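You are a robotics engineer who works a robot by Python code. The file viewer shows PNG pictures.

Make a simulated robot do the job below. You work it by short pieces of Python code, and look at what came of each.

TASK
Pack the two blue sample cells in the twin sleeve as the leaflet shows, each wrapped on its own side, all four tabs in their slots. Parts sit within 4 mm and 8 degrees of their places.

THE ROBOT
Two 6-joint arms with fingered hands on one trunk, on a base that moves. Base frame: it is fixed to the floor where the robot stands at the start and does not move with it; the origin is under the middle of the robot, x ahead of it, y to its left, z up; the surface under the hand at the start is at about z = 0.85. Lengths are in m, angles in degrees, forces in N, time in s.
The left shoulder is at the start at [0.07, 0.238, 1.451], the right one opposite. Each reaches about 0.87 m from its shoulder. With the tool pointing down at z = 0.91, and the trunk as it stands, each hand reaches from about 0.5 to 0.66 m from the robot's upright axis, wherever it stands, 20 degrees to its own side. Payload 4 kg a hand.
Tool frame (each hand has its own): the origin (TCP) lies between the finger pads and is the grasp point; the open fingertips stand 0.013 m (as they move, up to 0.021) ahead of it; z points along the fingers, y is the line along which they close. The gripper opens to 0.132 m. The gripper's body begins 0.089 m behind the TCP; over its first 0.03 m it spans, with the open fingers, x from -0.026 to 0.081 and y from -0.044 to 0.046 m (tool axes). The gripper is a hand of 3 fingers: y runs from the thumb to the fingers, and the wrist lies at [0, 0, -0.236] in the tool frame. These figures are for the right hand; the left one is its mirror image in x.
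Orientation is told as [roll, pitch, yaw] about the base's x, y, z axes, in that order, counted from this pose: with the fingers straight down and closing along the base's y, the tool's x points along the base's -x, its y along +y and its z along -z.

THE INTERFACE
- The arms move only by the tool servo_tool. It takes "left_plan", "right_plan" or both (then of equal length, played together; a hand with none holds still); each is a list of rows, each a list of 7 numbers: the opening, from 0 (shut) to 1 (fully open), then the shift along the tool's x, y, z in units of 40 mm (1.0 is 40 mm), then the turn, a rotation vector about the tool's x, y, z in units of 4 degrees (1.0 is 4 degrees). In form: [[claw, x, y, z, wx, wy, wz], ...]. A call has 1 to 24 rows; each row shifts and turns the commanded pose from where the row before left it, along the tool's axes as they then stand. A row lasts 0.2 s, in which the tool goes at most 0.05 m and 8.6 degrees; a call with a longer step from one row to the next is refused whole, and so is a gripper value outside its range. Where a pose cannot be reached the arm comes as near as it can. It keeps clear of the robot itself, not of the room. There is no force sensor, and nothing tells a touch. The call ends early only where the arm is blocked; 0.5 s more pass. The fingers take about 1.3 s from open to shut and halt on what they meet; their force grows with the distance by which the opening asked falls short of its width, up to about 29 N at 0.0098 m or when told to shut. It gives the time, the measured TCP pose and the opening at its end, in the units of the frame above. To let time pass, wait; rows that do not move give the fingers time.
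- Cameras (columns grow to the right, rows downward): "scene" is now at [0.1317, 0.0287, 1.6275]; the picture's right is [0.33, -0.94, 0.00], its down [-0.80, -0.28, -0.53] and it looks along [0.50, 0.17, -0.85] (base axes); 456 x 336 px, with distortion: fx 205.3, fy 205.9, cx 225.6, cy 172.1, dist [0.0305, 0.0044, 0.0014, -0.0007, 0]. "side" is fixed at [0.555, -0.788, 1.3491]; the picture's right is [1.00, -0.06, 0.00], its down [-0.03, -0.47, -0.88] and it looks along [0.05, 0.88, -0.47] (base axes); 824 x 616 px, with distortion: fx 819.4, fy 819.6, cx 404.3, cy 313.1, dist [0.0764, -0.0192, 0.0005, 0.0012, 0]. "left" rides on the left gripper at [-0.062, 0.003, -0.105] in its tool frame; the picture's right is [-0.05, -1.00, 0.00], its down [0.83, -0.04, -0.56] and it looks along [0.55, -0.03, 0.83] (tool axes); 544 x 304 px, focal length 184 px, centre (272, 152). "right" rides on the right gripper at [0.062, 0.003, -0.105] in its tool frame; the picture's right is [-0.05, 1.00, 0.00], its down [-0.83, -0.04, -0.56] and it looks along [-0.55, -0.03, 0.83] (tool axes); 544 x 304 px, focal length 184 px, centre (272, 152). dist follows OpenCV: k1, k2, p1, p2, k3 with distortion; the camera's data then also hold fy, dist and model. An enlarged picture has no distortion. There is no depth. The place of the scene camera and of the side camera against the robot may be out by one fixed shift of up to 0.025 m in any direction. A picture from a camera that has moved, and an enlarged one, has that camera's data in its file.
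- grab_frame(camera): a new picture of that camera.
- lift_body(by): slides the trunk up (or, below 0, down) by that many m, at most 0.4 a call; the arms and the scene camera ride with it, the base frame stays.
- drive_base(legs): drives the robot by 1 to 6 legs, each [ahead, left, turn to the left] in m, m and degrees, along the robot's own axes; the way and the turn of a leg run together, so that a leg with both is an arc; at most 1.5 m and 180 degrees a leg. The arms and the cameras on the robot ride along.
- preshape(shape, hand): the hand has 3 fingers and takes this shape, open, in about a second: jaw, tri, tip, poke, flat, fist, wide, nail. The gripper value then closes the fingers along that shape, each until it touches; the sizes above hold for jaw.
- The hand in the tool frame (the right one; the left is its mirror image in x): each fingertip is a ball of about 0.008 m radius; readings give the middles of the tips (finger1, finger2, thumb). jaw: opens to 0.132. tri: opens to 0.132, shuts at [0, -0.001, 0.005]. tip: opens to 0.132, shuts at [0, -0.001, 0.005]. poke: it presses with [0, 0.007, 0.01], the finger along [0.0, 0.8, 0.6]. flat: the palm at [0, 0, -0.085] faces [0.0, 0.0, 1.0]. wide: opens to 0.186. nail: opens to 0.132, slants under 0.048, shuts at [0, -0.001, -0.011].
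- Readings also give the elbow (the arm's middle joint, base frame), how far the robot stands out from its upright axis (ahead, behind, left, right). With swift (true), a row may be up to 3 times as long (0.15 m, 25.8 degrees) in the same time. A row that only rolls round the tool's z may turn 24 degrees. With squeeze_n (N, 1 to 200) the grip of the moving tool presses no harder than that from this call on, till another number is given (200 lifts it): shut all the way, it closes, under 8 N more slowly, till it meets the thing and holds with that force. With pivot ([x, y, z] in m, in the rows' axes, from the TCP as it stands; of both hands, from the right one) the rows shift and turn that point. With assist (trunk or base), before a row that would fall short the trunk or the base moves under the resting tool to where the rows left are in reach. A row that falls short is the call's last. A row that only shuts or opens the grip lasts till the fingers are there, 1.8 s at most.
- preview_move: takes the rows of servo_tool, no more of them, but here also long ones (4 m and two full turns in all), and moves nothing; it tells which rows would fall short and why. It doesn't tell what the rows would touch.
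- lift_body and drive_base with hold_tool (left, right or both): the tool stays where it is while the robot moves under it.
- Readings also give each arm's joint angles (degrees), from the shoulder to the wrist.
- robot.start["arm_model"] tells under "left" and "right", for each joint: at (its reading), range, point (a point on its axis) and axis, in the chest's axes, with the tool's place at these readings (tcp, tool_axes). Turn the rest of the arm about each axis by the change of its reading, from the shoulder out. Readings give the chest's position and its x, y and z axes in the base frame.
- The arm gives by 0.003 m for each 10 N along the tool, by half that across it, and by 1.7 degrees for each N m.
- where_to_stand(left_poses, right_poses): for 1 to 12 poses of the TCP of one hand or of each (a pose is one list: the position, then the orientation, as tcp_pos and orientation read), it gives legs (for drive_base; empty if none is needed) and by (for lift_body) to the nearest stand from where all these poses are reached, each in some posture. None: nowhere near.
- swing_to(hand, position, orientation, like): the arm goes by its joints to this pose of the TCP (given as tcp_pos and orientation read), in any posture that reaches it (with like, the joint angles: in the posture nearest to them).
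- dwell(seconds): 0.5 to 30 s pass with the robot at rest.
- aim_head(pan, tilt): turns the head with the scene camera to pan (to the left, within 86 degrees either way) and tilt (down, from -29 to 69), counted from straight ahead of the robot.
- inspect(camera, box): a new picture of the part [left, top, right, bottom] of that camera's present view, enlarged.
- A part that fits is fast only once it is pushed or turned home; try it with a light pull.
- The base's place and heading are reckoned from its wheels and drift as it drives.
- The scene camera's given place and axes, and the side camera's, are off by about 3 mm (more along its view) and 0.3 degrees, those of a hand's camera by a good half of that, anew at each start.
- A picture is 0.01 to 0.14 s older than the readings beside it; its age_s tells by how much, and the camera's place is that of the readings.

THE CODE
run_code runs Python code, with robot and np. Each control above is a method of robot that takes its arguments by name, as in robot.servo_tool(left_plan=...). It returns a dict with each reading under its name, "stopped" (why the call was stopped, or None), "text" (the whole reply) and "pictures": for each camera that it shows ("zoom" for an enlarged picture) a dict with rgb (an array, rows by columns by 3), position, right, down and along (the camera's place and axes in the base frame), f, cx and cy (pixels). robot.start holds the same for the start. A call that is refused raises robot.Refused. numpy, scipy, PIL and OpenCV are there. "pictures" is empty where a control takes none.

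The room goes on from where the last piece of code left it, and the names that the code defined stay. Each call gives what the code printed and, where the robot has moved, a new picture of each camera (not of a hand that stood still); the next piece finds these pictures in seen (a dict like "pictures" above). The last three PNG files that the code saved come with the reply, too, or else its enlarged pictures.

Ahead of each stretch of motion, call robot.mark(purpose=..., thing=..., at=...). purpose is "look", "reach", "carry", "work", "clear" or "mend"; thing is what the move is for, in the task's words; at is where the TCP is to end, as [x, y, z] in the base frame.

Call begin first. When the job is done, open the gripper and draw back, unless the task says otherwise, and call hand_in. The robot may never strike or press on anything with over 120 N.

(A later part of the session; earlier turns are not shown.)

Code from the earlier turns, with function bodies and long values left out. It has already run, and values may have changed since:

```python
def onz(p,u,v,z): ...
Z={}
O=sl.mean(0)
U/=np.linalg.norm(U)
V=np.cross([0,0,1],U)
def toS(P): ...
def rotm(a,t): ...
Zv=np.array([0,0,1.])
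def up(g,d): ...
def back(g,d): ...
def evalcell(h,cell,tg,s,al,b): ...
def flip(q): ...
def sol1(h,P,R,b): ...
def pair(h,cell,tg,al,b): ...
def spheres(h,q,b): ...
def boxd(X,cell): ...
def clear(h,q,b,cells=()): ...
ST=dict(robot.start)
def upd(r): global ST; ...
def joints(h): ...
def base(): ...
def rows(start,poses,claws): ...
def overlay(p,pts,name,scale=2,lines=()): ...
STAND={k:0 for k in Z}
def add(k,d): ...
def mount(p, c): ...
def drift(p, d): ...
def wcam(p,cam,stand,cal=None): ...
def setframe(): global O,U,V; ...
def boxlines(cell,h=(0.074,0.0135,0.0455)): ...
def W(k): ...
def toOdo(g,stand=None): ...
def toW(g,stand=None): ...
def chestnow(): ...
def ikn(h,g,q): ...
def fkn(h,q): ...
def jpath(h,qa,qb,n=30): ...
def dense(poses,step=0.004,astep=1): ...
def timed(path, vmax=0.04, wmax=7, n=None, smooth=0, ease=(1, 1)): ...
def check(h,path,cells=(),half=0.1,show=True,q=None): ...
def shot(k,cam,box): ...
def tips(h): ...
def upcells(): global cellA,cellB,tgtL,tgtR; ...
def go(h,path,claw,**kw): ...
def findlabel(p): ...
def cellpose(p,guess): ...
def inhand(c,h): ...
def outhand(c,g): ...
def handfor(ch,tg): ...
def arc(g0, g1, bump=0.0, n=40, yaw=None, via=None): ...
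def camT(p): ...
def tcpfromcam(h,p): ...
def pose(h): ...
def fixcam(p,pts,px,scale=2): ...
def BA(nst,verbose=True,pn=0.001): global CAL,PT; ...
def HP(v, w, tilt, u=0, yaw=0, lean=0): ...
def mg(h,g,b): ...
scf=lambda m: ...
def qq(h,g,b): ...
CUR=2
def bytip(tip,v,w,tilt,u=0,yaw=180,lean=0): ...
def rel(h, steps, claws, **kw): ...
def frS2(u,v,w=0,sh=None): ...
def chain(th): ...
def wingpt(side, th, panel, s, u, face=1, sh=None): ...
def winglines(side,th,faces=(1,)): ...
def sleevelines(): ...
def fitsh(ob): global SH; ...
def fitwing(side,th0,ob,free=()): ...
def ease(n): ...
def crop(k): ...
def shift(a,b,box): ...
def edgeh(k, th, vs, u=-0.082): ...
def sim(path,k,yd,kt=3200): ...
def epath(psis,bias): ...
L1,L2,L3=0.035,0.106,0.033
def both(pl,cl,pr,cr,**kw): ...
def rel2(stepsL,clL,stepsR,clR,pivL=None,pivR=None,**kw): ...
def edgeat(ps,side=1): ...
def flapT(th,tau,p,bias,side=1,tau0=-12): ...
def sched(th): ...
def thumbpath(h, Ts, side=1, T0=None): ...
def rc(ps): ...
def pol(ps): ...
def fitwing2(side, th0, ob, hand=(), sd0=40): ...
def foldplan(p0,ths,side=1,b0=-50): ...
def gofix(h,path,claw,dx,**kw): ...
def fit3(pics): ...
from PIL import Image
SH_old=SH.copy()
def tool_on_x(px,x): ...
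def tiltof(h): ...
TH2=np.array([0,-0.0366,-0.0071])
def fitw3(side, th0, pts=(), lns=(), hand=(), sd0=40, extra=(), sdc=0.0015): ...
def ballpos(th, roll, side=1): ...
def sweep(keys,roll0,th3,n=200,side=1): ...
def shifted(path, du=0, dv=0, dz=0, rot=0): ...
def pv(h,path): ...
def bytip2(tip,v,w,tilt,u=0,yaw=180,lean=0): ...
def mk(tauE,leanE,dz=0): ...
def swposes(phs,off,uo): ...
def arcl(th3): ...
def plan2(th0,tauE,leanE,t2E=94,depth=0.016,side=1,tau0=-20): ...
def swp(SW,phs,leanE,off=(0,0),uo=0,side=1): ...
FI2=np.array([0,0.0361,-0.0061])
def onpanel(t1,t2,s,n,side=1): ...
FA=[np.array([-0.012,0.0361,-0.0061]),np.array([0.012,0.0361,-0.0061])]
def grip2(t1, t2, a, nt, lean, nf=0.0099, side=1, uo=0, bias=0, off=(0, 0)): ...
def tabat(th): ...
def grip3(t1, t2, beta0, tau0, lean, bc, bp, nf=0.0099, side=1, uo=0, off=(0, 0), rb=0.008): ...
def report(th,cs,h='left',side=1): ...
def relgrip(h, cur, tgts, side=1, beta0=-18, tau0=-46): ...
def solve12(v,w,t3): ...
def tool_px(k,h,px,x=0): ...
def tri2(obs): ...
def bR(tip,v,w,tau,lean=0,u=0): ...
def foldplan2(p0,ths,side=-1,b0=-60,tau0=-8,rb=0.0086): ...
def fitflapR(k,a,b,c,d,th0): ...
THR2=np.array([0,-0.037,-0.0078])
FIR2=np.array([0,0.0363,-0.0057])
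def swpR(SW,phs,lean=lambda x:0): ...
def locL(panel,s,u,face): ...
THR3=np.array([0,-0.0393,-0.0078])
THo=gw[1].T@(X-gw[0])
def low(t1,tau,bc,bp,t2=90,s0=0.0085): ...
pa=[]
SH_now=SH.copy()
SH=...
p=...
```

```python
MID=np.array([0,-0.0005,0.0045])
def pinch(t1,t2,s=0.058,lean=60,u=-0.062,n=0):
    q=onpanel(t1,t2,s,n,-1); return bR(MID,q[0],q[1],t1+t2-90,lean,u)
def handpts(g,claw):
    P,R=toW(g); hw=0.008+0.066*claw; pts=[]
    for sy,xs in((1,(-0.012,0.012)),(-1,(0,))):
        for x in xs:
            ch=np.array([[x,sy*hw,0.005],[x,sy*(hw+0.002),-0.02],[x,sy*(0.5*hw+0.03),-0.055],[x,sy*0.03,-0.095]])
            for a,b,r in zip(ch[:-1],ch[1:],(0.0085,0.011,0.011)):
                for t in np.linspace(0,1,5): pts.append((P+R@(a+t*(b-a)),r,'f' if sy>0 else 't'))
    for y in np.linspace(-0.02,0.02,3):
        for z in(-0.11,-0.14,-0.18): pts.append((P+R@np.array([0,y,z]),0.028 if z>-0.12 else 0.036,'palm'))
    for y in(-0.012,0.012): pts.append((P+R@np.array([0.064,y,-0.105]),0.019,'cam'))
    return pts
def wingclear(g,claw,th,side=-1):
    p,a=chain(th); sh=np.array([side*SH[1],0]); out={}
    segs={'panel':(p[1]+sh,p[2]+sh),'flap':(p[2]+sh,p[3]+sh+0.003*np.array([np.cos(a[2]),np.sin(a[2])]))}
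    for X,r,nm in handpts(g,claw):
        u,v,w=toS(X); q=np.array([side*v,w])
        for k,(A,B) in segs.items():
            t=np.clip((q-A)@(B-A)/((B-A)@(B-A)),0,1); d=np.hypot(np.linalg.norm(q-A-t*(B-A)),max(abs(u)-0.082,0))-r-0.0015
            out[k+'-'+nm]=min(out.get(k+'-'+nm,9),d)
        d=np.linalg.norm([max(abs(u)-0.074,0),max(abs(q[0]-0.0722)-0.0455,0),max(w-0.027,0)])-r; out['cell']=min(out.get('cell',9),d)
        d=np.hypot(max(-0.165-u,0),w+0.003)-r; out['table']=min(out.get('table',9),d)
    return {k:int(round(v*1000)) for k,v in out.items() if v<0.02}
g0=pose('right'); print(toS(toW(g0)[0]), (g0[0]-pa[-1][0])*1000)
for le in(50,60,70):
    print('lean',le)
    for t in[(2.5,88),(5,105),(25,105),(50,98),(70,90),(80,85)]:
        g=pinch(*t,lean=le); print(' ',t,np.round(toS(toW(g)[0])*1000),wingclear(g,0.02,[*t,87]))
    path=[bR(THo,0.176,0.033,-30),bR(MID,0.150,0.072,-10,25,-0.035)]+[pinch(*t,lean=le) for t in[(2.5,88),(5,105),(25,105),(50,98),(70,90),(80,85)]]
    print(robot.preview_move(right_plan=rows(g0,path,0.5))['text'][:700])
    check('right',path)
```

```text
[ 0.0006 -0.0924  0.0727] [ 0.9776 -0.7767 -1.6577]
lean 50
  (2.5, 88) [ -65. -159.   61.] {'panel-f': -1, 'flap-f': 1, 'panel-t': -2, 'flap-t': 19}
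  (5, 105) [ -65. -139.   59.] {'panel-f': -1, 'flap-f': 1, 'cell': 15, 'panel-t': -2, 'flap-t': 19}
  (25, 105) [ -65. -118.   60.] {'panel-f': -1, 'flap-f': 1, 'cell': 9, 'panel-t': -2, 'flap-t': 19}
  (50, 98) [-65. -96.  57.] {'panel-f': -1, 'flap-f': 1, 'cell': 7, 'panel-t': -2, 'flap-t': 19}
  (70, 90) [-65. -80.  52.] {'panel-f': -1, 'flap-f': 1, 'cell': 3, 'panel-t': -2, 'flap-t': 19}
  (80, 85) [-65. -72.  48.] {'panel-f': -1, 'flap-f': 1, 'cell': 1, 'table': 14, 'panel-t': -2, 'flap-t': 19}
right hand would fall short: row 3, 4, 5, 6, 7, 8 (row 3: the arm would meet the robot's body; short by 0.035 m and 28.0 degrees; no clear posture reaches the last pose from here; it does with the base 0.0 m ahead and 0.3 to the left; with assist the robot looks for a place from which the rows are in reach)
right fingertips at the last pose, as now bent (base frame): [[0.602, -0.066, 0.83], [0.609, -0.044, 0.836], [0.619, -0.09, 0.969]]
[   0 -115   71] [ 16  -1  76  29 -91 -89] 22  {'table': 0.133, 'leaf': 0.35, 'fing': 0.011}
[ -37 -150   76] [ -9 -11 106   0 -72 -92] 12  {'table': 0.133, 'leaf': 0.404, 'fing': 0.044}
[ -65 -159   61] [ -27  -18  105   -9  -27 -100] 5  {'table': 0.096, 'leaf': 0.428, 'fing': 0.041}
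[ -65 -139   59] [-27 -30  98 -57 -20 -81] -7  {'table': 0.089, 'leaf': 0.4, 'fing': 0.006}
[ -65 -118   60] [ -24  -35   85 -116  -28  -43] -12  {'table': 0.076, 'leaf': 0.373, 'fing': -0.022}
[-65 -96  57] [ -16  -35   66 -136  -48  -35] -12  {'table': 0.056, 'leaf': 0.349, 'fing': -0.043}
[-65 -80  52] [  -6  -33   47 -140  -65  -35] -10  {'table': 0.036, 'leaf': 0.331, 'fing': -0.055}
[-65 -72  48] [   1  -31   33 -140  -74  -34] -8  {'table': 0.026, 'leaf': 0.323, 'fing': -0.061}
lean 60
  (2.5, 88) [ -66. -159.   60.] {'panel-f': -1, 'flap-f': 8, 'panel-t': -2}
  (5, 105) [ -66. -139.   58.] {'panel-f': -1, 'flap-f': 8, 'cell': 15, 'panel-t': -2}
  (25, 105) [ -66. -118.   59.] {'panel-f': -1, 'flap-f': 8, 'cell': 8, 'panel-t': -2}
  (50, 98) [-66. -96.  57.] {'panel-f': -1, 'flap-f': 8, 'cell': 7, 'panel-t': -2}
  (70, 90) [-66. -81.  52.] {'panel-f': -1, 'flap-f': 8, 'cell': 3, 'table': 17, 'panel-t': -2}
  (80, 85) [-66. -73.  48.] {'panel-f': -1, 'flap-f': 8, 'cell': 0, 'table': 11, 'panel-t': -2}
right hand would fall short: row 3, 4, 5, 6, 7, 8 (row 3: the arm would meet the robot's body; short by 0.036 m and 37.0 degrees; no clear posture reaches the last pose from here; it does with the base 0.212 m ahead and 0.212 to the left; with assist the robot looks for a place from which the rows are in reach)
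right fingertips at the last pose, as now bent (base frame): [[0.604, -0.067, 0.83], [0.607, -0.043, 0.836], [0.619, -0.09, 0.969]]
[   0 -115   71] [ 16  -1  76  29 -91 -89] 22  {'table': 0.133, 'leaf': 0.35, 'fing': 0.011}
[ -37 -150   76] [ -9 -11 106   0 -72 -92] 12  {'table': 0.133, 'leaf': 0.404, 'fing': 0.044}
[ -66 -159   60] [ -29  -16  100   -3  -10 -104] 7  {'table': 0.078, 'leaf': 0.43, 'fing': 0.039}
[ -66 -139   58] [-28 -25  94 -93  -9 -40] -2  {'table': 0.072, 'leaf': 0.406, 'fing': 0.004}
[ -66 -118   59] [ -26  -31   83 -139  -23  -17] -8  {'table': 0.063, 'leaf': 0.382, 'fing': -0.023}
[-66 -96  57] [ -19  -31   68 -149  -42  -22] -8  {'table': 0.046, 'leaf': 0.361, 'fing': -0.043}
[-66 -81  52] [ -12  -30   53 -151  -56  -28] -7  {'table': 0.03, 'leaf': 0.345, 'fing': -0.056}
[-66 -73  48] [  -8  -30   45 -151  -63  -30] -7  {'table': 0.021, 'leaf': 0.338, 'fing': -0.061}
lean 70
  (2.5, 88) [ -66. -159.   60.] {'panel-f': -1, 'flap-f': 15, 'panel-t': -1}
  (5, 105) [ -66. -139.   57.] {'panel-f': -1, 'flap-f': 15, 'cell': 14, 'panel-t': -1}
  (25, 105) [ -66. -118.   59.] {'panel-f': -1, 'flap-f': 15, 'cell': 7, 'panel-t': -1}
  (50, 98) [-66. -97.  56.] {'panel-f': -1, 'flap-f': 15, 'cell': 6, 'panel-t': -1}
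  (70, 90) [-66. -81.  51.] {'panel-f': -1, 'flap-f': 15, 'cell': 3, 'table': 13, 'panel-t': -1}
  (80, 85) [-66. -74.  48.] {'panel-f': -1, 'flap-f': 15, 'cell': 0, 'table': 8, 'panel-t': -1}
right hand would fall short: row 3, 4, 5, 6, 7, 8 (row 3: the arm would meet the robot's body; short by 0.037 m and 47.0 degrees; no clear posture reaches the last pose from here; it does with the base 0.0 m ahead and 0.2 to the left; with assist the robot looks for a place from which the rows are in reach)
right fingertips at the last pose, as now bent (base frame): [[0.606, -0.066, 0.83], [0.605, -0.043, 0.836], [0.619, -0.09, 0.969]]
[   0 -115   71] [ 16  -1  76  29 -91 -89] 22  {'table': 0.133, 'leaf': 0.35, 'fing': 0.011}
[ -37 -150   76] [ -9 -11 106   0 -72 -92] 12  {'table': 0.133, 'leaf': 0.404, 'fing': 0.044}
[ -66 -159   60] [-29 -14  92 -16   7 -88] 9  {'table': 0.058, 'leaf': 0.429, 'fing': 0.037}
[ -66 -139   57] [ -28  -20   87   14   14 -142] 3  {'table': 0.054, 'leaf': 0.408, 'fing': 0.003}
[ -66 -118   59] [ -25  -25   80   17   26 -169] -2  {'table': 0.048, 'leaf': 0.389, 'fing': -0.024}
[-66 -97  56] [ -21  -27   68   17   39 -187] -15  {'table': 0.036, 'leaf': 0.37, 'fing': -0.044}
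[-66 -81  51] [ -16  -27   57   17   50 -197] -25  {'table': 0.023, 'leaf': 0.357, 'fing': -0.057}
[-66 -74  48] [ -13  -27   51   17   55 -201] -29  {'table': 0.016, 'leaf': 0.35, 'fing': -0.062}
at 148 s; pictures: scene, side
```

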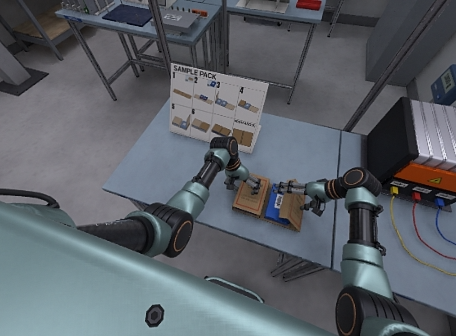

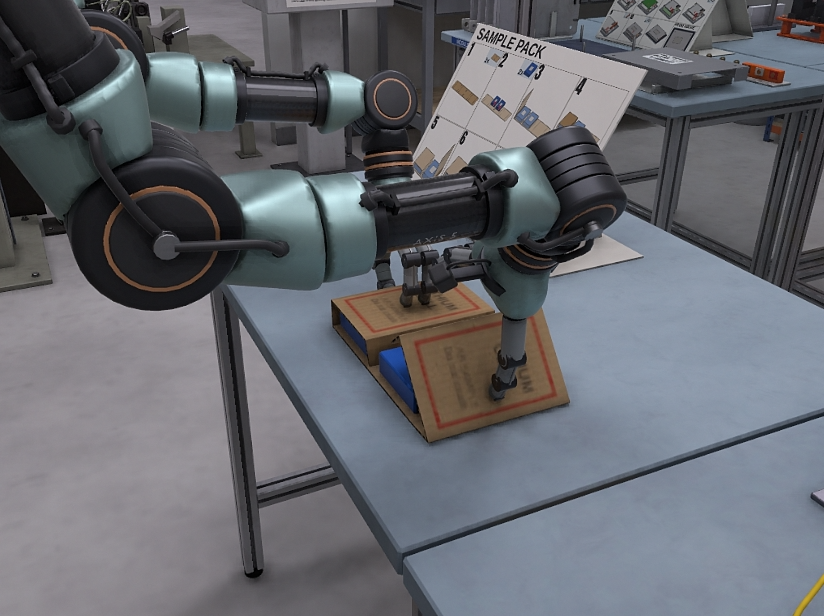

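```python
WID=np.array([0,0,-0.005])
def wideg(t1,t2,tau,s=0.055,depth=0.004,u=None):
    q=onpanel(t1,t2,s,-depth,-1)
    u=SH[0]-q[0]*(-np.sin(SH[2])) if u is None else u
    return bytip2(WID,-q[0],q[1],-tau,u,-90+np.degrees(SH[2]),0)
g=wideg(88.5,91.5,0); print(np.round(toS(toW(g)[0])*1000,1),np.round(np.stack([U,V,Zv])@toW(g)[1],3))
for s in(0.04,0.055):
    for ts,te in((-90,0),(-85,-8),(-80,-15),(-75,-22)):
        Kk=[(2.5,88),(4,115),(25,115),(50,105),(70,97),(82,94),(88.5,91.5)]
        path=[bR(THo,0.176,0.033,-30),bytip2(WID,-0.2,0.14,45,0,-45,0),wideg(2.5,88,ts,s,-0.03)]+[wideg(a,b,np.interp(a+b,[90.5,180],[ts,te]),s) for a,b in Kk]
        print(s,ts,te,pv('right',path))
check('right',path)
p=wcam(seen['scene'],'scene',CUR)
for px in[(363,183),(367,160),(400,200),(342,130),(337,270)]: print(px,np.round(toS(onz(p,px,O[2]-0.003))*1000))
for t in Kk+[(60,100),(60,95),(76,93),(78,96),(85,93)]: print(t,np.round(tabat([*t,87]),1))
print({k:[j['range'] for j in robot.start['arm_model'][k]['joints']] if 'joints' in robot.start['arm_model'][k] else robot.start['arm_model'][k] for k in['right']})
```

```text
[  0.2 -71.2  24.5] [[ 0.005  1.     0.   ]
 [ 1.    -0.005  0.   ]
 [ 0.     0.    -1.   ]]
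0.04 -90 0 ('3, 4, 5, 8, 9, 10', 'the arm is stretched', '0.049')
0.04 -85 -8 ('3, 4, 5, 9, 10', 'the arm is stretched', '0.045')
0.04 -80 -15 ('3, 4, 5, 10', 'the arm is stretched', '0.039')
0.04 -75 -22 ('3, 4, 5', 'the arm is stretched', '0.032')
0.055 -90 0 ('3, 4, 5, 8, 9, 10', 'the arm is stretched', '0.039')
0.055 -85 -8 ('3, 4, 5, 9, 10', 'the arm is stretched', '0.035')
0.055 -80 -15 ('3, 4, 5, 9, 10', 'the arm is stretched', '0.03')
0.055 -75 -22 ('3, 4', 'the arm is stretched', '0.023')
[   0 -115   71] [ 16  -1  76  29 -91 -89] 22  {'table': 0.133, 'leaf': 0.35, 'fing': 0.011}
[   0 -196  136] [ 17  17  76  61 -95 -45] 20  {'table': 0.179, 'leaf': 0.447, 'fing': 0.07}
[   0 -185   54] [ 26  15  30  85 -97 -34] 18 E {'table': 0.062, 'leaf': 0.432, 'fing': 0.032}
[   0 -151   54] [ 27  12  30  83 -94 -34] 21 E {'table': 0.056, 'leaf': 0.405, 'fing': 0.032}
[   0 -126   44] [ 24   9  42  67 -84 -23] 31  {'table': 0.058, 'leaf': 0.372, 'fing': 0.024}
[   0 -109   42] [ 19   4  59  50 -83 -10] 27  {'table': 0.08, 'leaf': 0.35, 'fing': 0.023}
[  0 -93  41] [ 17  -1  65  36 -84  -4] 22  {'table': 0.095, 'leaf': 0.326, 'fing': 0.023}
[  0 -80  36] [ 17  -5  67  25 -84  -1] 18  {'table': 0.098, 'leaf': 0.306, 'fing': 0.019}
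[  0 -73  28] [ 17  -8  67  16 -84   1] 15  {'table': 0.096, 'leaf': 0.291, 'fing': 0.013}
[  0 -69  25] [ 18 -10  66  13 -83   2] 13  {'table': 0.094, 'leaf': 0.284, 'fing': 0.01}
Traceback (most recent call last):
  File "code156", line 14, in <module>
    for px in[(363,183),(367,160),(400,200),(342,130),(337,270)]: print(px,np.round(toS(onz(p,px,O[2]-0.003))*1000))
                                                                                        ~~~^^^^^^^^^^^^^^^^^
TypeError: onz() missing 1 required positional argument: 'z'
at 148 s; pictures: scene, side
```

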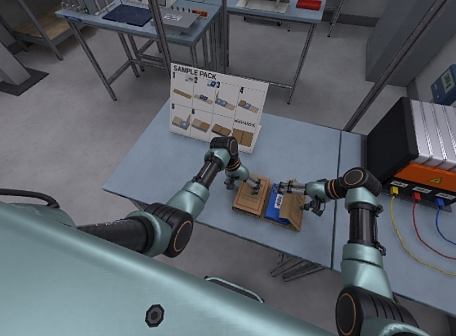

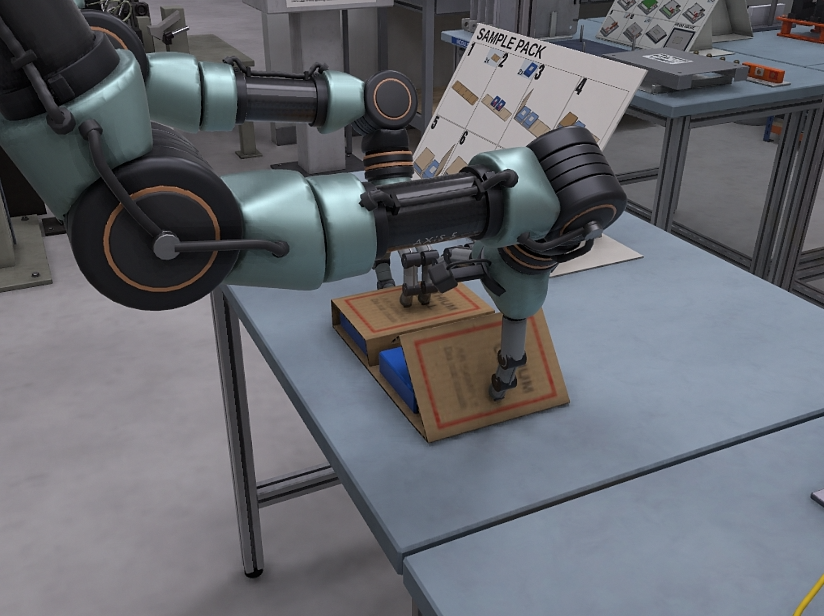

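```python
p=wcam(seen['scene'],'scene',CUR)
for px in[(363,183),(367,160),(400,200),(342,130),(337,270)]: print(px,np.round(toS(onz(p,*px,O[2]-0.003))*1000))
for t in Kk+[(60,100),(60,95),(76,93),(78,96),(85,93)]: print(t,np.round(tabat([*t,87]),1))
for s in(0.05,0.06,0.07):
    for ts,te in((-70,-15),(-66,-18),(-62,-21),(-58,-24)):
        path=[bytip2(WID,-0.14,0.10,45,0,-45,0),wideg(2.5,88,ts+5,s+0.02),wideg(2.5,88,ts,s,0.006)]+[wideg(a,b,np.interp(a+b,[90.5,119,180],[ts,-58,te]),s) for a,b in Kk[1:]]
        print(s,ts,te,pv('right',path))
```

```text
(363, 183) [ 214. -377.   -3.]
(367, 160) [ 344. -393.   -3.]
(400, 200) [ 180. -510.   -3.]
(342, 130) [ 497. -281.   -3.]
(337, 270) [-164. -294.   -3.]
(2.5, 88) [110.1 107.6]
(4, 115) [63.2 77.9]
(25, 115) [38.  55.1]
(50, 105) [21.5 38.3]
(70, 97) [10.8 20.6]
(82, 94) [6.7 4.8]
(88.5, 91.5) [ 5.  -2.5]
(60, 100) [15.8 31.9]
(60, 95) [16.5 41.8]
(76, 93) [ 7.7 17.8]
(78, 96) [8.2 8.3]
(85, 93) [6.  1.2]
0.05 -70 -15 ('3, 9', 'the arm is stretched', '0.009')
0.05 -66 -18 ('9', "the arm would meet the robot's body", '0.004')
0.05 -62 -21 ok
0.05 -58 -24 ok
0.06 -70 -15 ('3, 8, 9', 'the arm is stretched', '0.005')
0.06 -66 -18 ('8, 9', "the arm would meet the robot's body", '0.003')
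0.06 -62 -21 ('9', "the arm would meet the robot's body", '0.004')
0.06 -58 -24 ok
0.07 -70 -15 ('8, 9', "the arm would meet the robot's body", '0.01')
0.07 -66 -18 ('8, 9', "the arm would meet the robot's body", '0.009')
0.07 -62 -21 ('8, 9', "the arm would meet the robot's body", '0.003')
0.07 -58 -24 ('9', "the arm would meet the robot's body", '0.005')
at 148 s; pictures: scene, side
```

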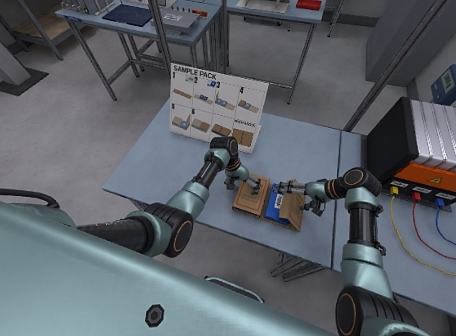

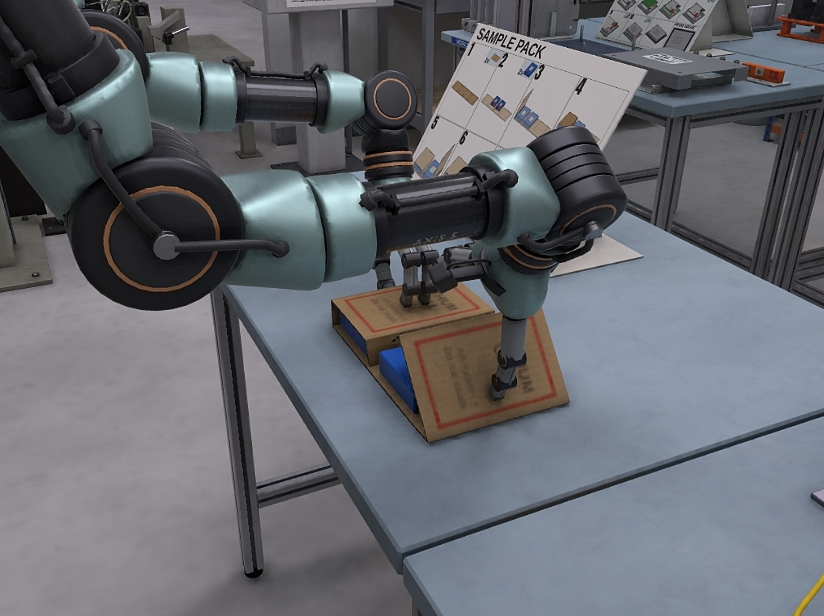

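```python
robot.mark(purpose='reach',thing='right wing top panel, across its side edges',at=[float(x) for x in wideg(2.5,88,-62,0.05,0.006)[0]])
r=upd(robot.preshape(shape='wide',hand='right'))
print(r['clock'],r['right_grip_width'],r['right_fingertips'],np.round(toS(tips('right'))*1000,1))
shot('a','side',[340,230,620,465]); shot('b','scene',[230,150,350,240])
overlay(W('a'),[],'o.png',1,winglines(-1,[2.5,88,87],(-1,)))
Image.fromarray(Z['b']['rgb']).resize((912,684)).save('b.png')
```

```text
149.2 0.1855 [[0.0123, 0.1007, -0.0121], [-0.012, 0.1012, -0.0116], [-0.0001, -0.1007, -0.0151]] [[ -11.8  -14.5  142.4]
 [  12.5  -13.9  142.2]
 [  -0.5 -180.    27.5]]
at 149 s; pictures: scene, right, side, o.png, b.png
```

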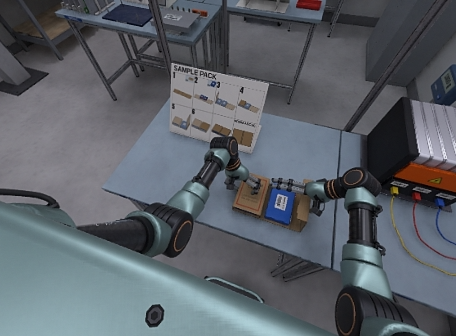

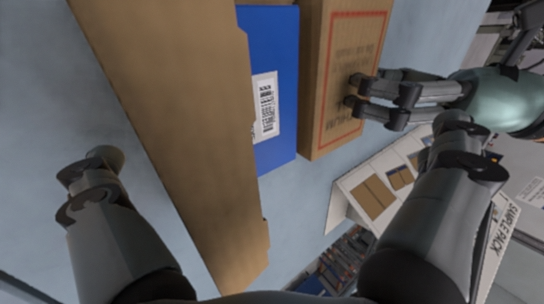

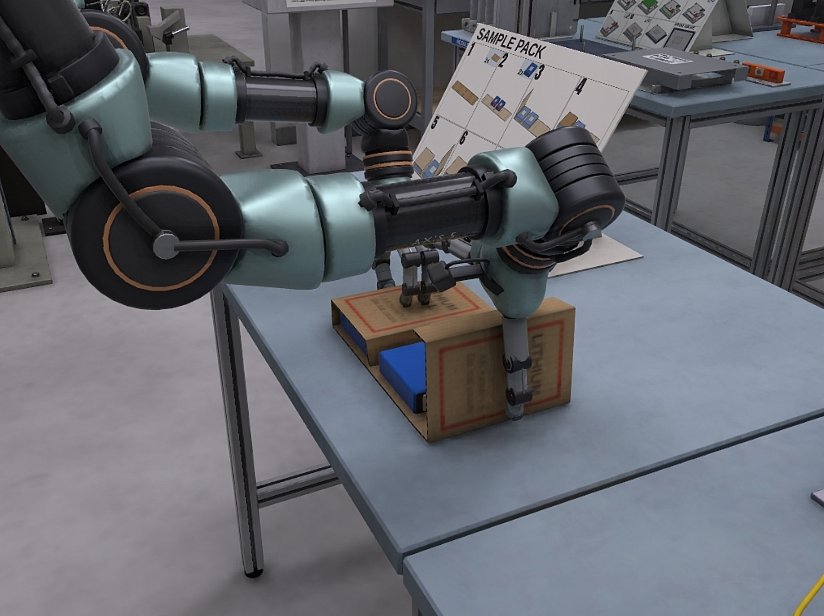

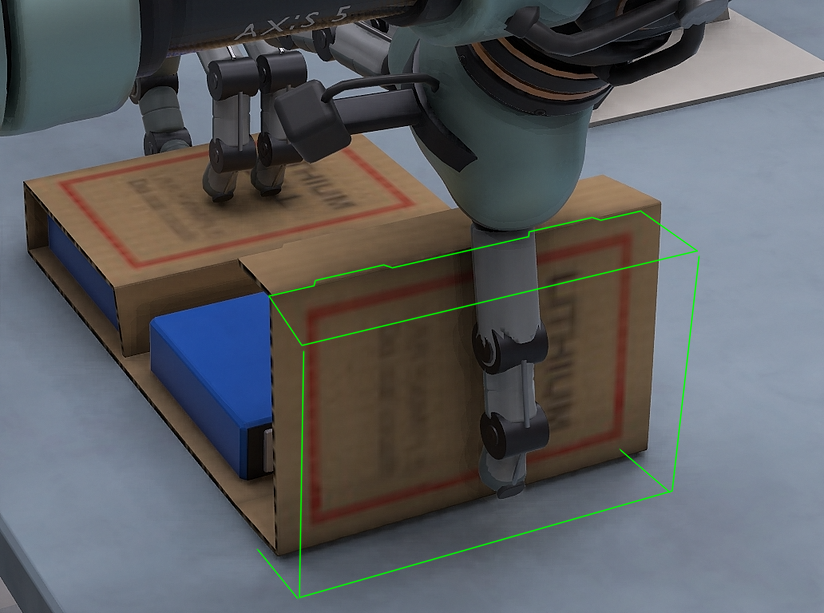

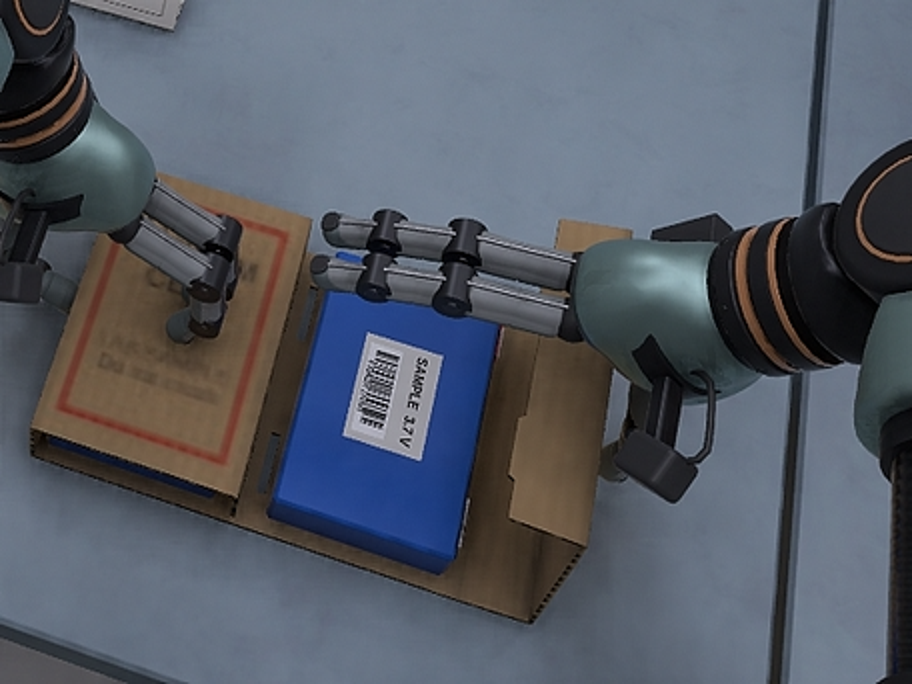

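```python
shot('side117','side',[340,260,600,455]); overlay(W('side117'),tips('right'),'o.png',1.3,winglines(-1,[2.5,88,87],(-1,)))
def handpts(g,claw):
    P,R=toW(g); pts=[]
    for sy,xs in((1,(-0.012,0.012)),(-1,(0,))):
        for x in xs:
            ch=np.array([[x,sy*0.101,-0.0135],[x,sy*0.088,-0.034],[x,sy*0.068,-0.057],[x,sy*0.03,-0.097]])
            for a,b,r in zip(ch[:-1],ch[1:],(0.009,0.011,0.011)):
                for t in np.linspace(0,1,5): pts.append((P+R@(a+t*(b-a)),r,'f' if sy>0 else 't'))
    for y in np.linspace(-0.02,0.02,3):
        for z in(-0.113,-0.14,-0.18): pts.append((P+R@np.array([0,y,z]),0.028 if z>-0.12 else 0.036,'palm'))
    for y in(-0.012,0.012): pts.append((P+R@np.array([0.064,y,-0.105]),0.019,'cam'))
    return pts
g0=pose('right'); gG=wideg(2.5,88,-62,0.05,0.005)
print(np.round(toS(toW(gG)[0])*1000,1))
key=[g0,bytip2(WID,-0.128,0.086,41,0,-22,0),bytip2(WID,-0.158,0.086,49,0,-55,0),bytip2(WID,-0.172,0.073,57,0,-82,0),bytip2(WID,-0.170,0.058,61,0,-90.2,0),gG]
pa=timed(dense(key),0.03,8,smooth=0.6)
print(len(pa),pv('right',pa))
for g in [g0]+pa: print(np.round(toS(toW(g)[0])*1000),wingclear(g,1,[2.5,88,87]))
```

```text
[  -0.2 -150.4   47.6]
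15 ok
[ -0. -89.  74.] {'panel-t': 2, 'flap-t': 2}
[ -0. -93.  75.] {'panel-t': 7, 'flap-t': 7}
[  -0. -102.   77.] {'panel-t': 16, 'flap-t': 16}
[  -0. -114.   80.] {}
[  -0. -125.   82.] {}
[  -0. -132.   82.] {}
[  -0. -138.   82.] {}
[   0. -145.   83.] {}
[   0. -151.   83.] {'flap-f': 14}
[  -0. -156.   81.] {'panel-f': 11, 'flap-f': 8}
[  -0. -160.   78.] {'panel-f': 2, 'flap-f': 2}
[  -0. -163.   74.] {'panel-f': 4, 'flap-f': 3}
[  -0. -166.   70.] {'panel-f': 3, 'flap-f': 4}
[  -0. -166.   61.] {'panel-f': 10, 'flap-f': 18, 'panel-t': 18}
[  -0. -159.   52.] {'panel-f': 8, 'panel-t': 11}
[  -0. -150.   48.] {'panel-f': 3, 'panel-t': 7}
at 149 s; pictures: scene, side, o.png
```

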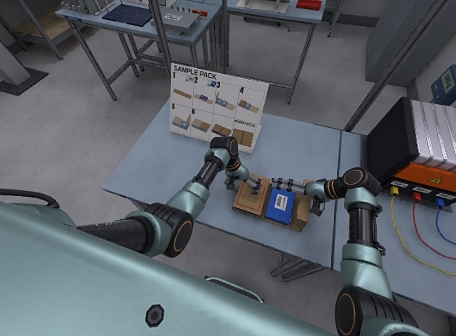

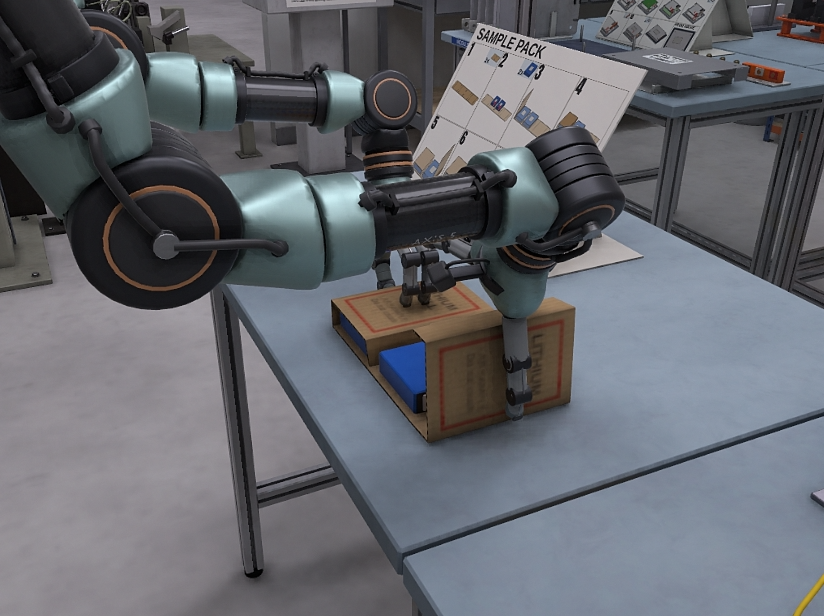

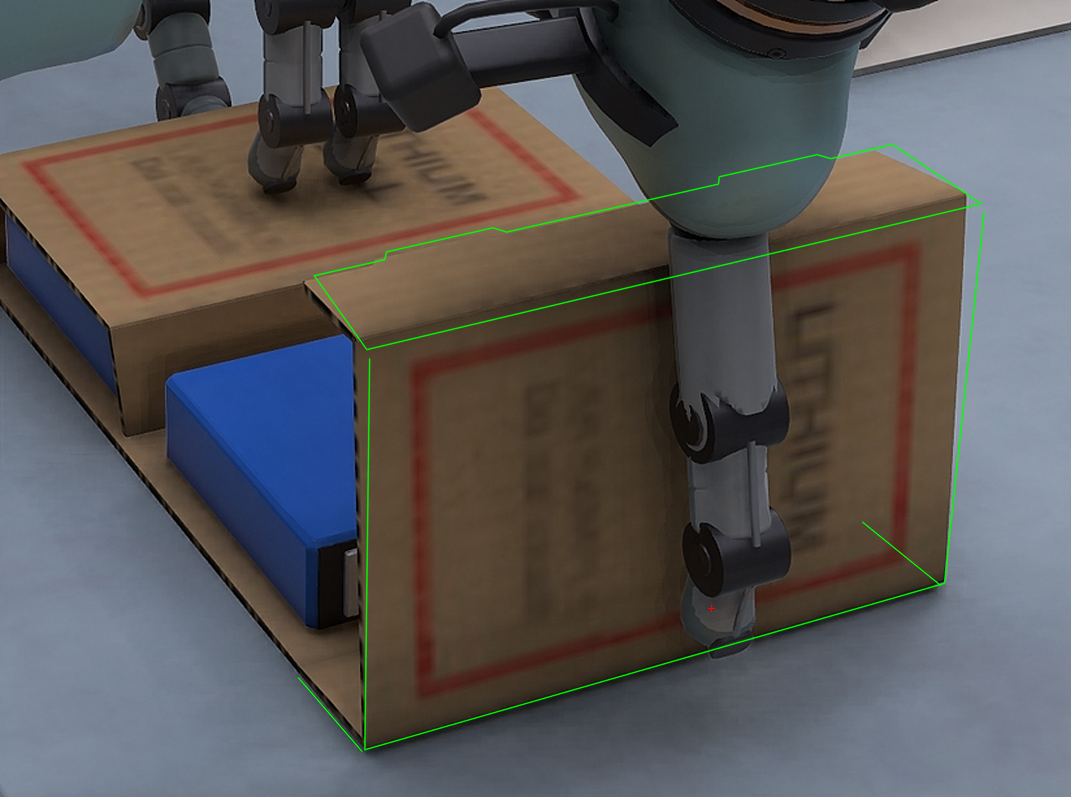

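```python
thR=fitflapR('side117',(306,283),(878,151),(353,338),(966,194),np.array([2.5,92,88]))
gG=wideg(2.5,91,-62,0.05,0.005)
key=[g0,bytip2(WID,-0.135,0.088,40,0,-20,0),bytip2(WID,-0.170,0.090,46,0,-52,0),bytip2(WID,-0.184,0.078,53,0,-80,0),bytip2(WID,-0.176,0.060,58,0,-90.2,0),gG]
pa=timed(dense(key),0.03,8,smooth=0.6)
ok=pv('right',pa); print(len(pa),ok)
cl=[min([99]+list(wingclear(g,1,[2.5,89,87]).values())) for g in pa]; print(cl)
if ok=='ok' and min(cl)>=2:
    robot.mark(purpose='reach',thing='right wing top panel, across its side edges',at=[float(x) for x in gG[0]])
    r=go('right',pa,[1.0]*(len(pa)-1)+[0.98])
    print(r['right_fingertips'])
    shot('side118','side',[340,260,600,455]); overlay(W('side118'),tips('right'),'o.png',1.3,winglines(-1,[2.5,91,87],(-1,)))
    shot('sc118','scene',[265,165,345,240]); overlay(W('sc118'),tips('right'),'b.png',2,winglines(-1,[2.5,91,87],(-1,)))
```

```text
th [ 2.5 91.1 91.7] sd [0.3 0.3 0.6] rms 0.65 chain [[112.0, -1.5], [147.0, 0.1], [140.3, 105.8], [107.5, 102.8]] tab [104.5 102.6] cam [0. 0. 0.] [1.5 1.5 1.5]
  res [-1.8 -0.5 -0.3  0.6  1.3  0.2  0.5  0.1]
15 ok
[10, 99, 99, 99, 99, 99, 99, 16, 9, 8, 6, 12, 14, 8, 3]
right t 152.8 S [   2.1 -149.1   46.2] err [ 2.3 -1.3 -1.1] [-0.1  0.   0.2] w 0.1817 q [ 28.  12.  32.  72. -86. -30.]
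  tips [[99.7, -152.1, 61.1], [101.6, -164.8, 40.4], [-95.2, -160.5, 53.0]]
[[0.0121, 0.0976, -0.01], [-0.0122, 0.0995, -0.0115], [0.0003, -0.0973, -0.013]]
at 153 s; pictures: scene, right, side, o.png, b.png
```

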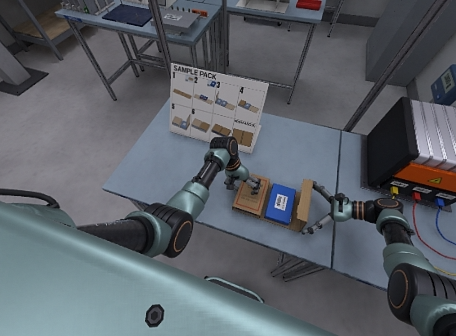

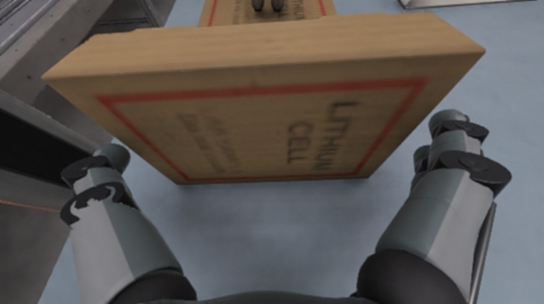

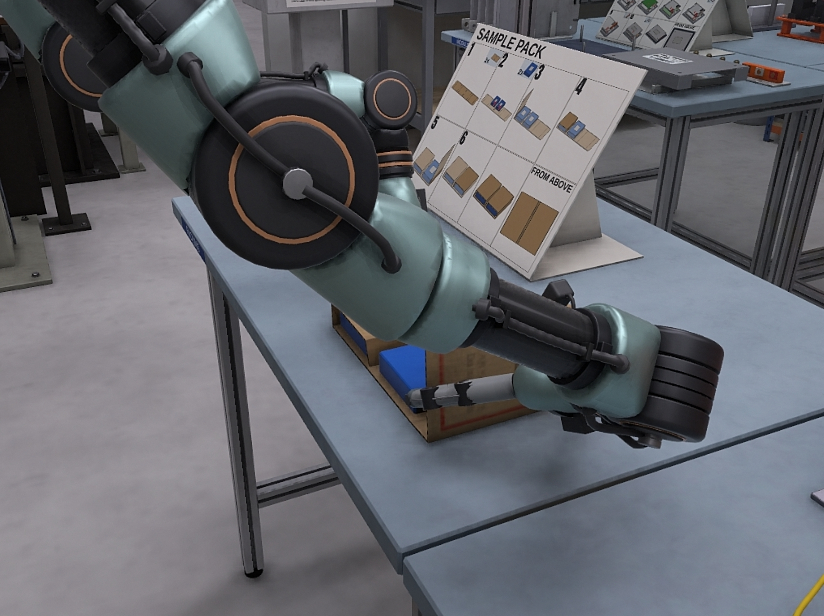

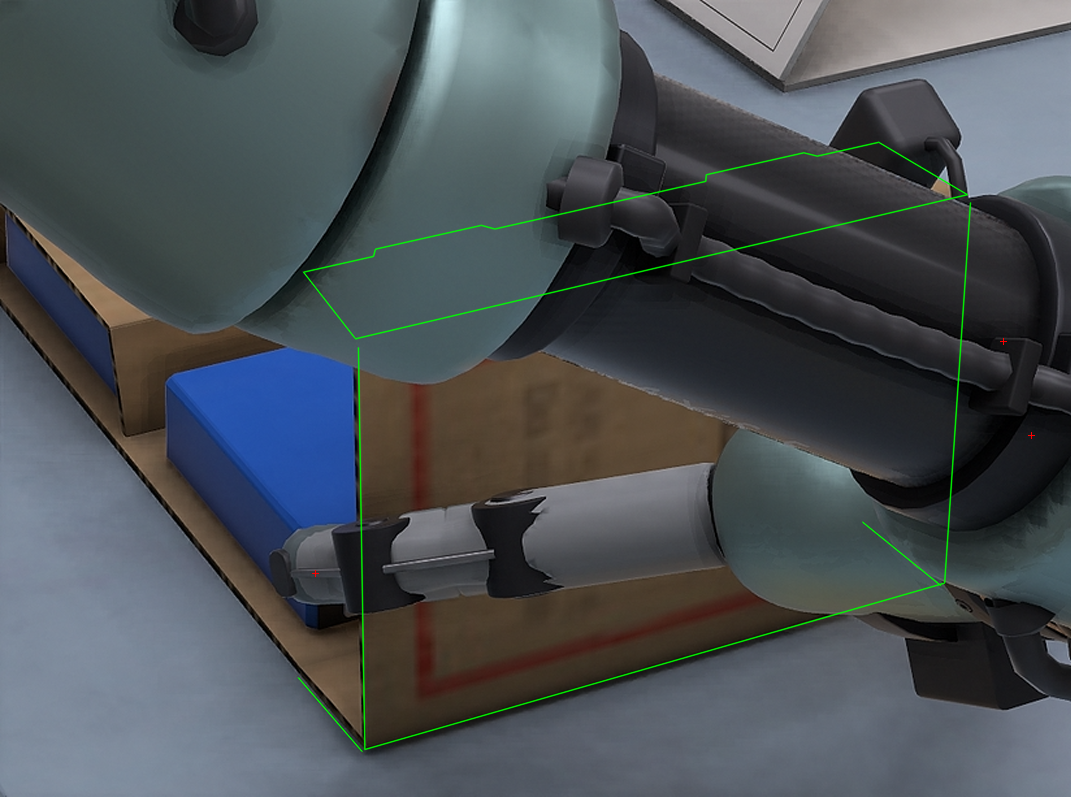

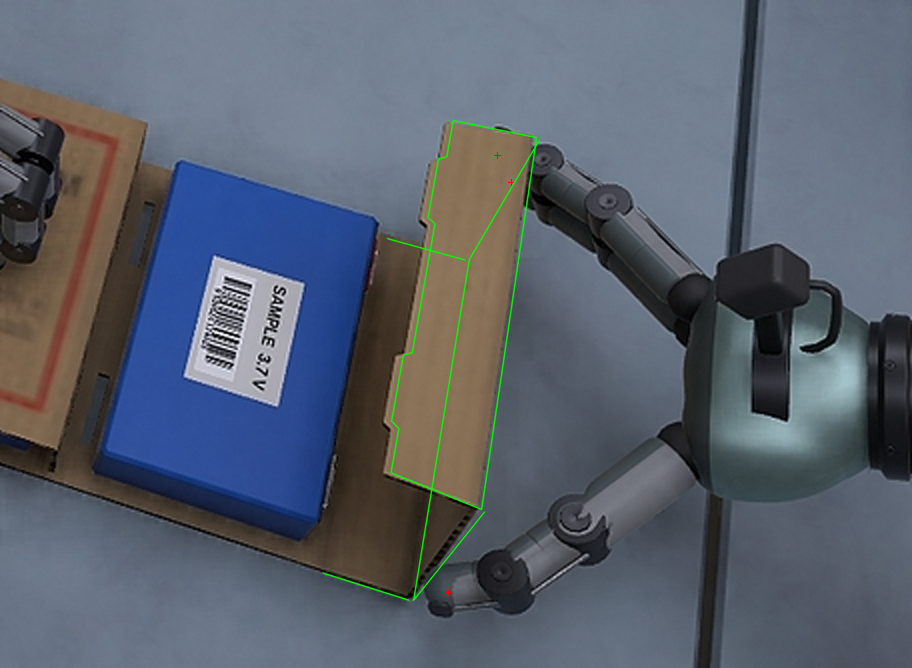

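```python
g=pose('right'); gw=toW(g)
g1=toOdo((gw[0]+(-0.0020*U+0.0022*V),gw[1]))
robot.mark(purpose='reach',thing='right wing top panel, across its side edges',at=[float(x) for x in g1[0]])
r=go('right',[g1,g1,g1],[0.94,0.88,0.82],squeeze_n=30)
print(r['right_fingertips'])
shot('sc119','scene',[265,165,345,240]); overlay(W('sc119'),tips('right'),'b.png',2,winglines(-1,[2.5,91,91],(-1,)))
Z['r119']=robot.grab_frame(camera='right')['pictures']['right']; STAND['r119']=CUR; overlay(W('r119'),tips('right'),'o.png',2,winglines(-1,[2.5,91,91],(-1,)))
```

```text
right t 154.3 S [  -0.4 -148.2   47. ] err [-0.5 -1.3  0.8] [-0.1  0.1  0.2] w 0.164 q [ 28.  12.  34.  72. -86. -29.]
  tips [[88.9, -146.6, 59.9], [86.8, -157.1, 38.4], [-89.7, -152.7, 49.9]]
[[0.0124, 0.0892, -0.0053], [-0.0115, 0.0872, -0.0044], [0.0002, -0.0894, -0.0048]]
at 154 s; pictures: scene, right, side, b.png, o.png
```

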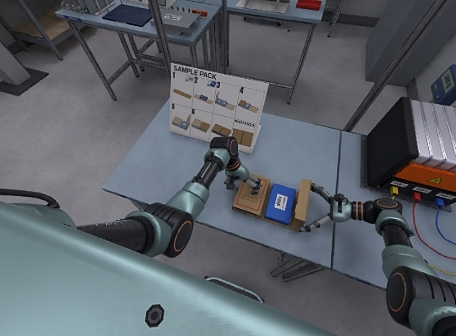

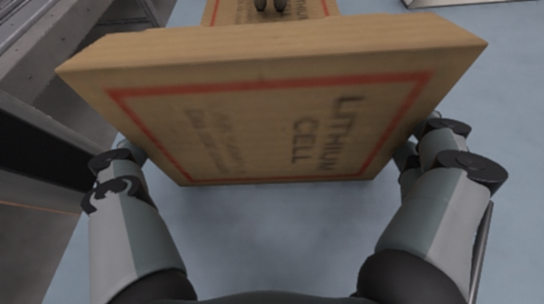

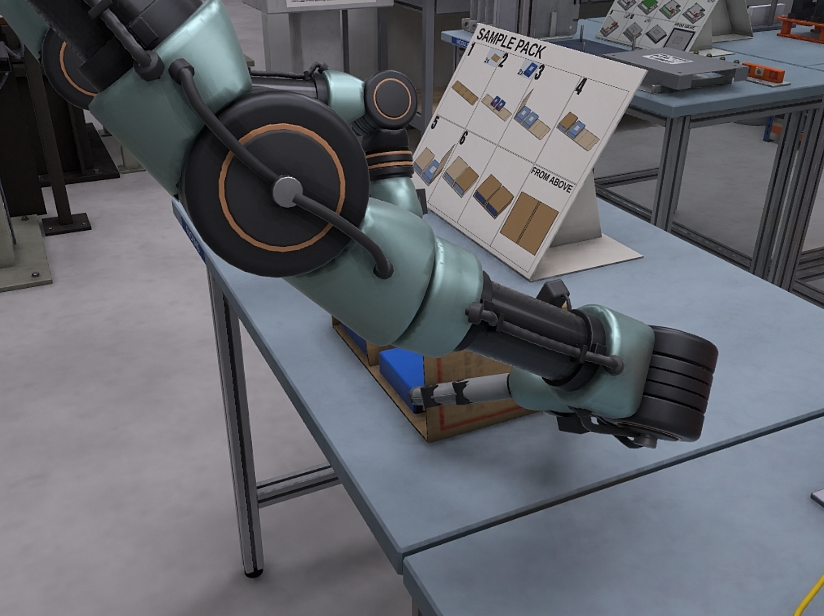

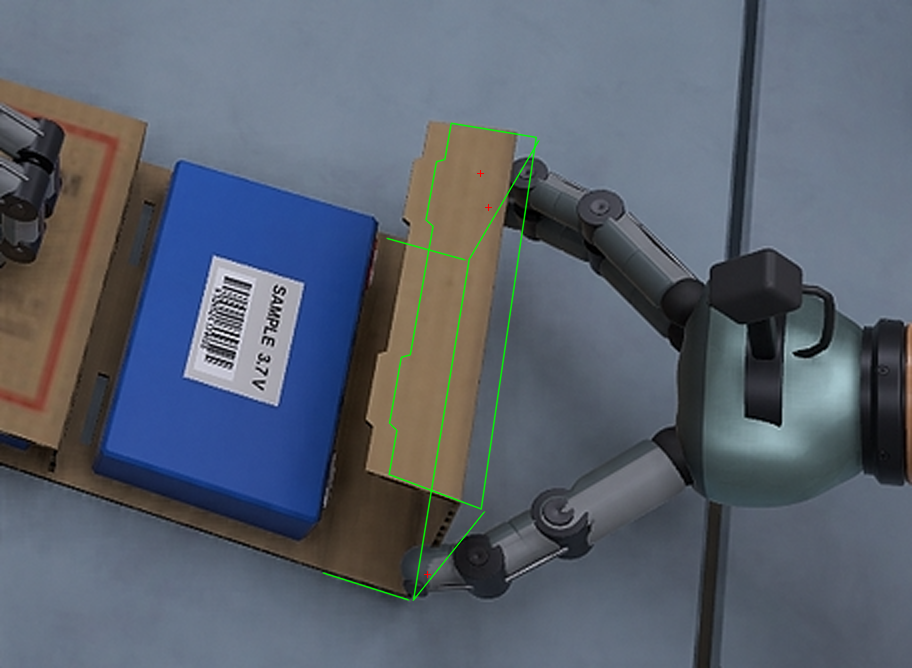

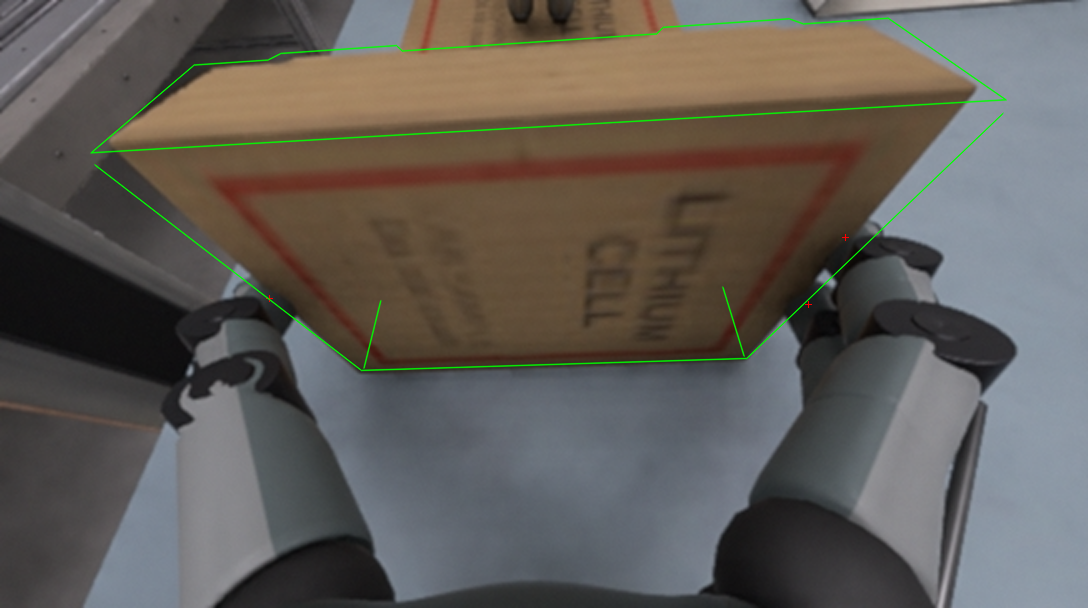

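```python
th,cs=fitw3(-1,np.array([2.5,95,91]),[('r119',(2,L2,-0.082,-1),(110,147)),('r119',(2,L2,0.082,-1),(976,92)),('r119',(2,0,-0.082,-1),(362,370)),('r119',(2,0,0.082,-1),(746,358)),
   ('sc119',(3,L3,-0.079,-1),(366,466)),('sc119',(3,L3,0.079,-1),(429,122)),('sc119',(3,0,-0.082,-1),(461,501)),('sc119',(3,0,0.082,-1),(518,134))],hand=('r119',),sd0=[0.3,10,10])
def sn(th,X):
    p,a=chain(th); q=toS(X)[1:]*[-1,1]-p[1]-[-SH[1],0]; t=np.array([np.cos(a[1]),np.sin(a[1])]); return np.round(np.array([q@t,q@[t[1],-t[0]]])*1000,1)
print([sn(th,X+cs) for X in tips('right')])
TW=np.array([0.0002,0,-0.0048])
def wrel(cur,tgts,g0=None,s=0.05,n=-0.001):
    # hand poses that keep the thumb's contact on the same spot of the panel; cur, tgts: (t1,t2,tau)
    g0=toW(pose('right') if g0 is None else g0); T0=g0[0]+g0[1]@TW; q0=onpanel(cur[0],cur[1],s,n,-1); out=[]
    for t1,t2,ta in tgts:
        d=onpanel(t1,t2,s,n,-1)-q0; R=rotm(U,np.radians(-(ta-cur[2])))@g0[1]
        out.append(toOdo((T0-d[0]*V+d[1]*Zv-R@TW,R)))
    return out
K1=[(2.8,98,-62),(3.2,103,-62),(4,109,-62),(6.5,113.5,-61.5),(11,115.5,-59),(16,116,-55.5),(21,116,-52),(24,115.5,-50.5),(25,115.3,-50)]
pa=wrel((th[0],th[1],-62),K1); print(pv('right',pa),[np.round(toS(toW(g)[0])*1000,1).tolist() for g in pa])
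```

```text
th [ 2.5 94.9 89.6] sd [0.3 0.3 1.5] rms 1.17 chain [[112.0, -1.5], [147.0, 0.0], [133.2, 105.2], [100.5, 101.1]] tab [ 97.5 100.8] cam [ 0.7  0.9 -0.2] [0.2 0.3 0.2]
  res [ 1.  -2.1 -0.1  0.6 -1.9  1.5  0.1  1.5  1.3  2.8  2.  -0.8 -0.6  1.4 -0.4 -0.6]
[array([61. , -6.7]), array([38.4,  0.9]), array([50.3, -1.9])]
ok [[-0.4, -145.3, 46.6], [-0.4, -140.7, 45.7], [-0.4, -135.2, 44.1], [-0.4, -129.6, 42.7], [-0.4, -124.7, 42.1], [-0.4, -120.5, 41.7], [-0.4, -116.6, 41.2], [-0.4, -114.6, 41.2], [-0.4, -113.9, 41.1]]
at 154 s; pictures: scene, side
```

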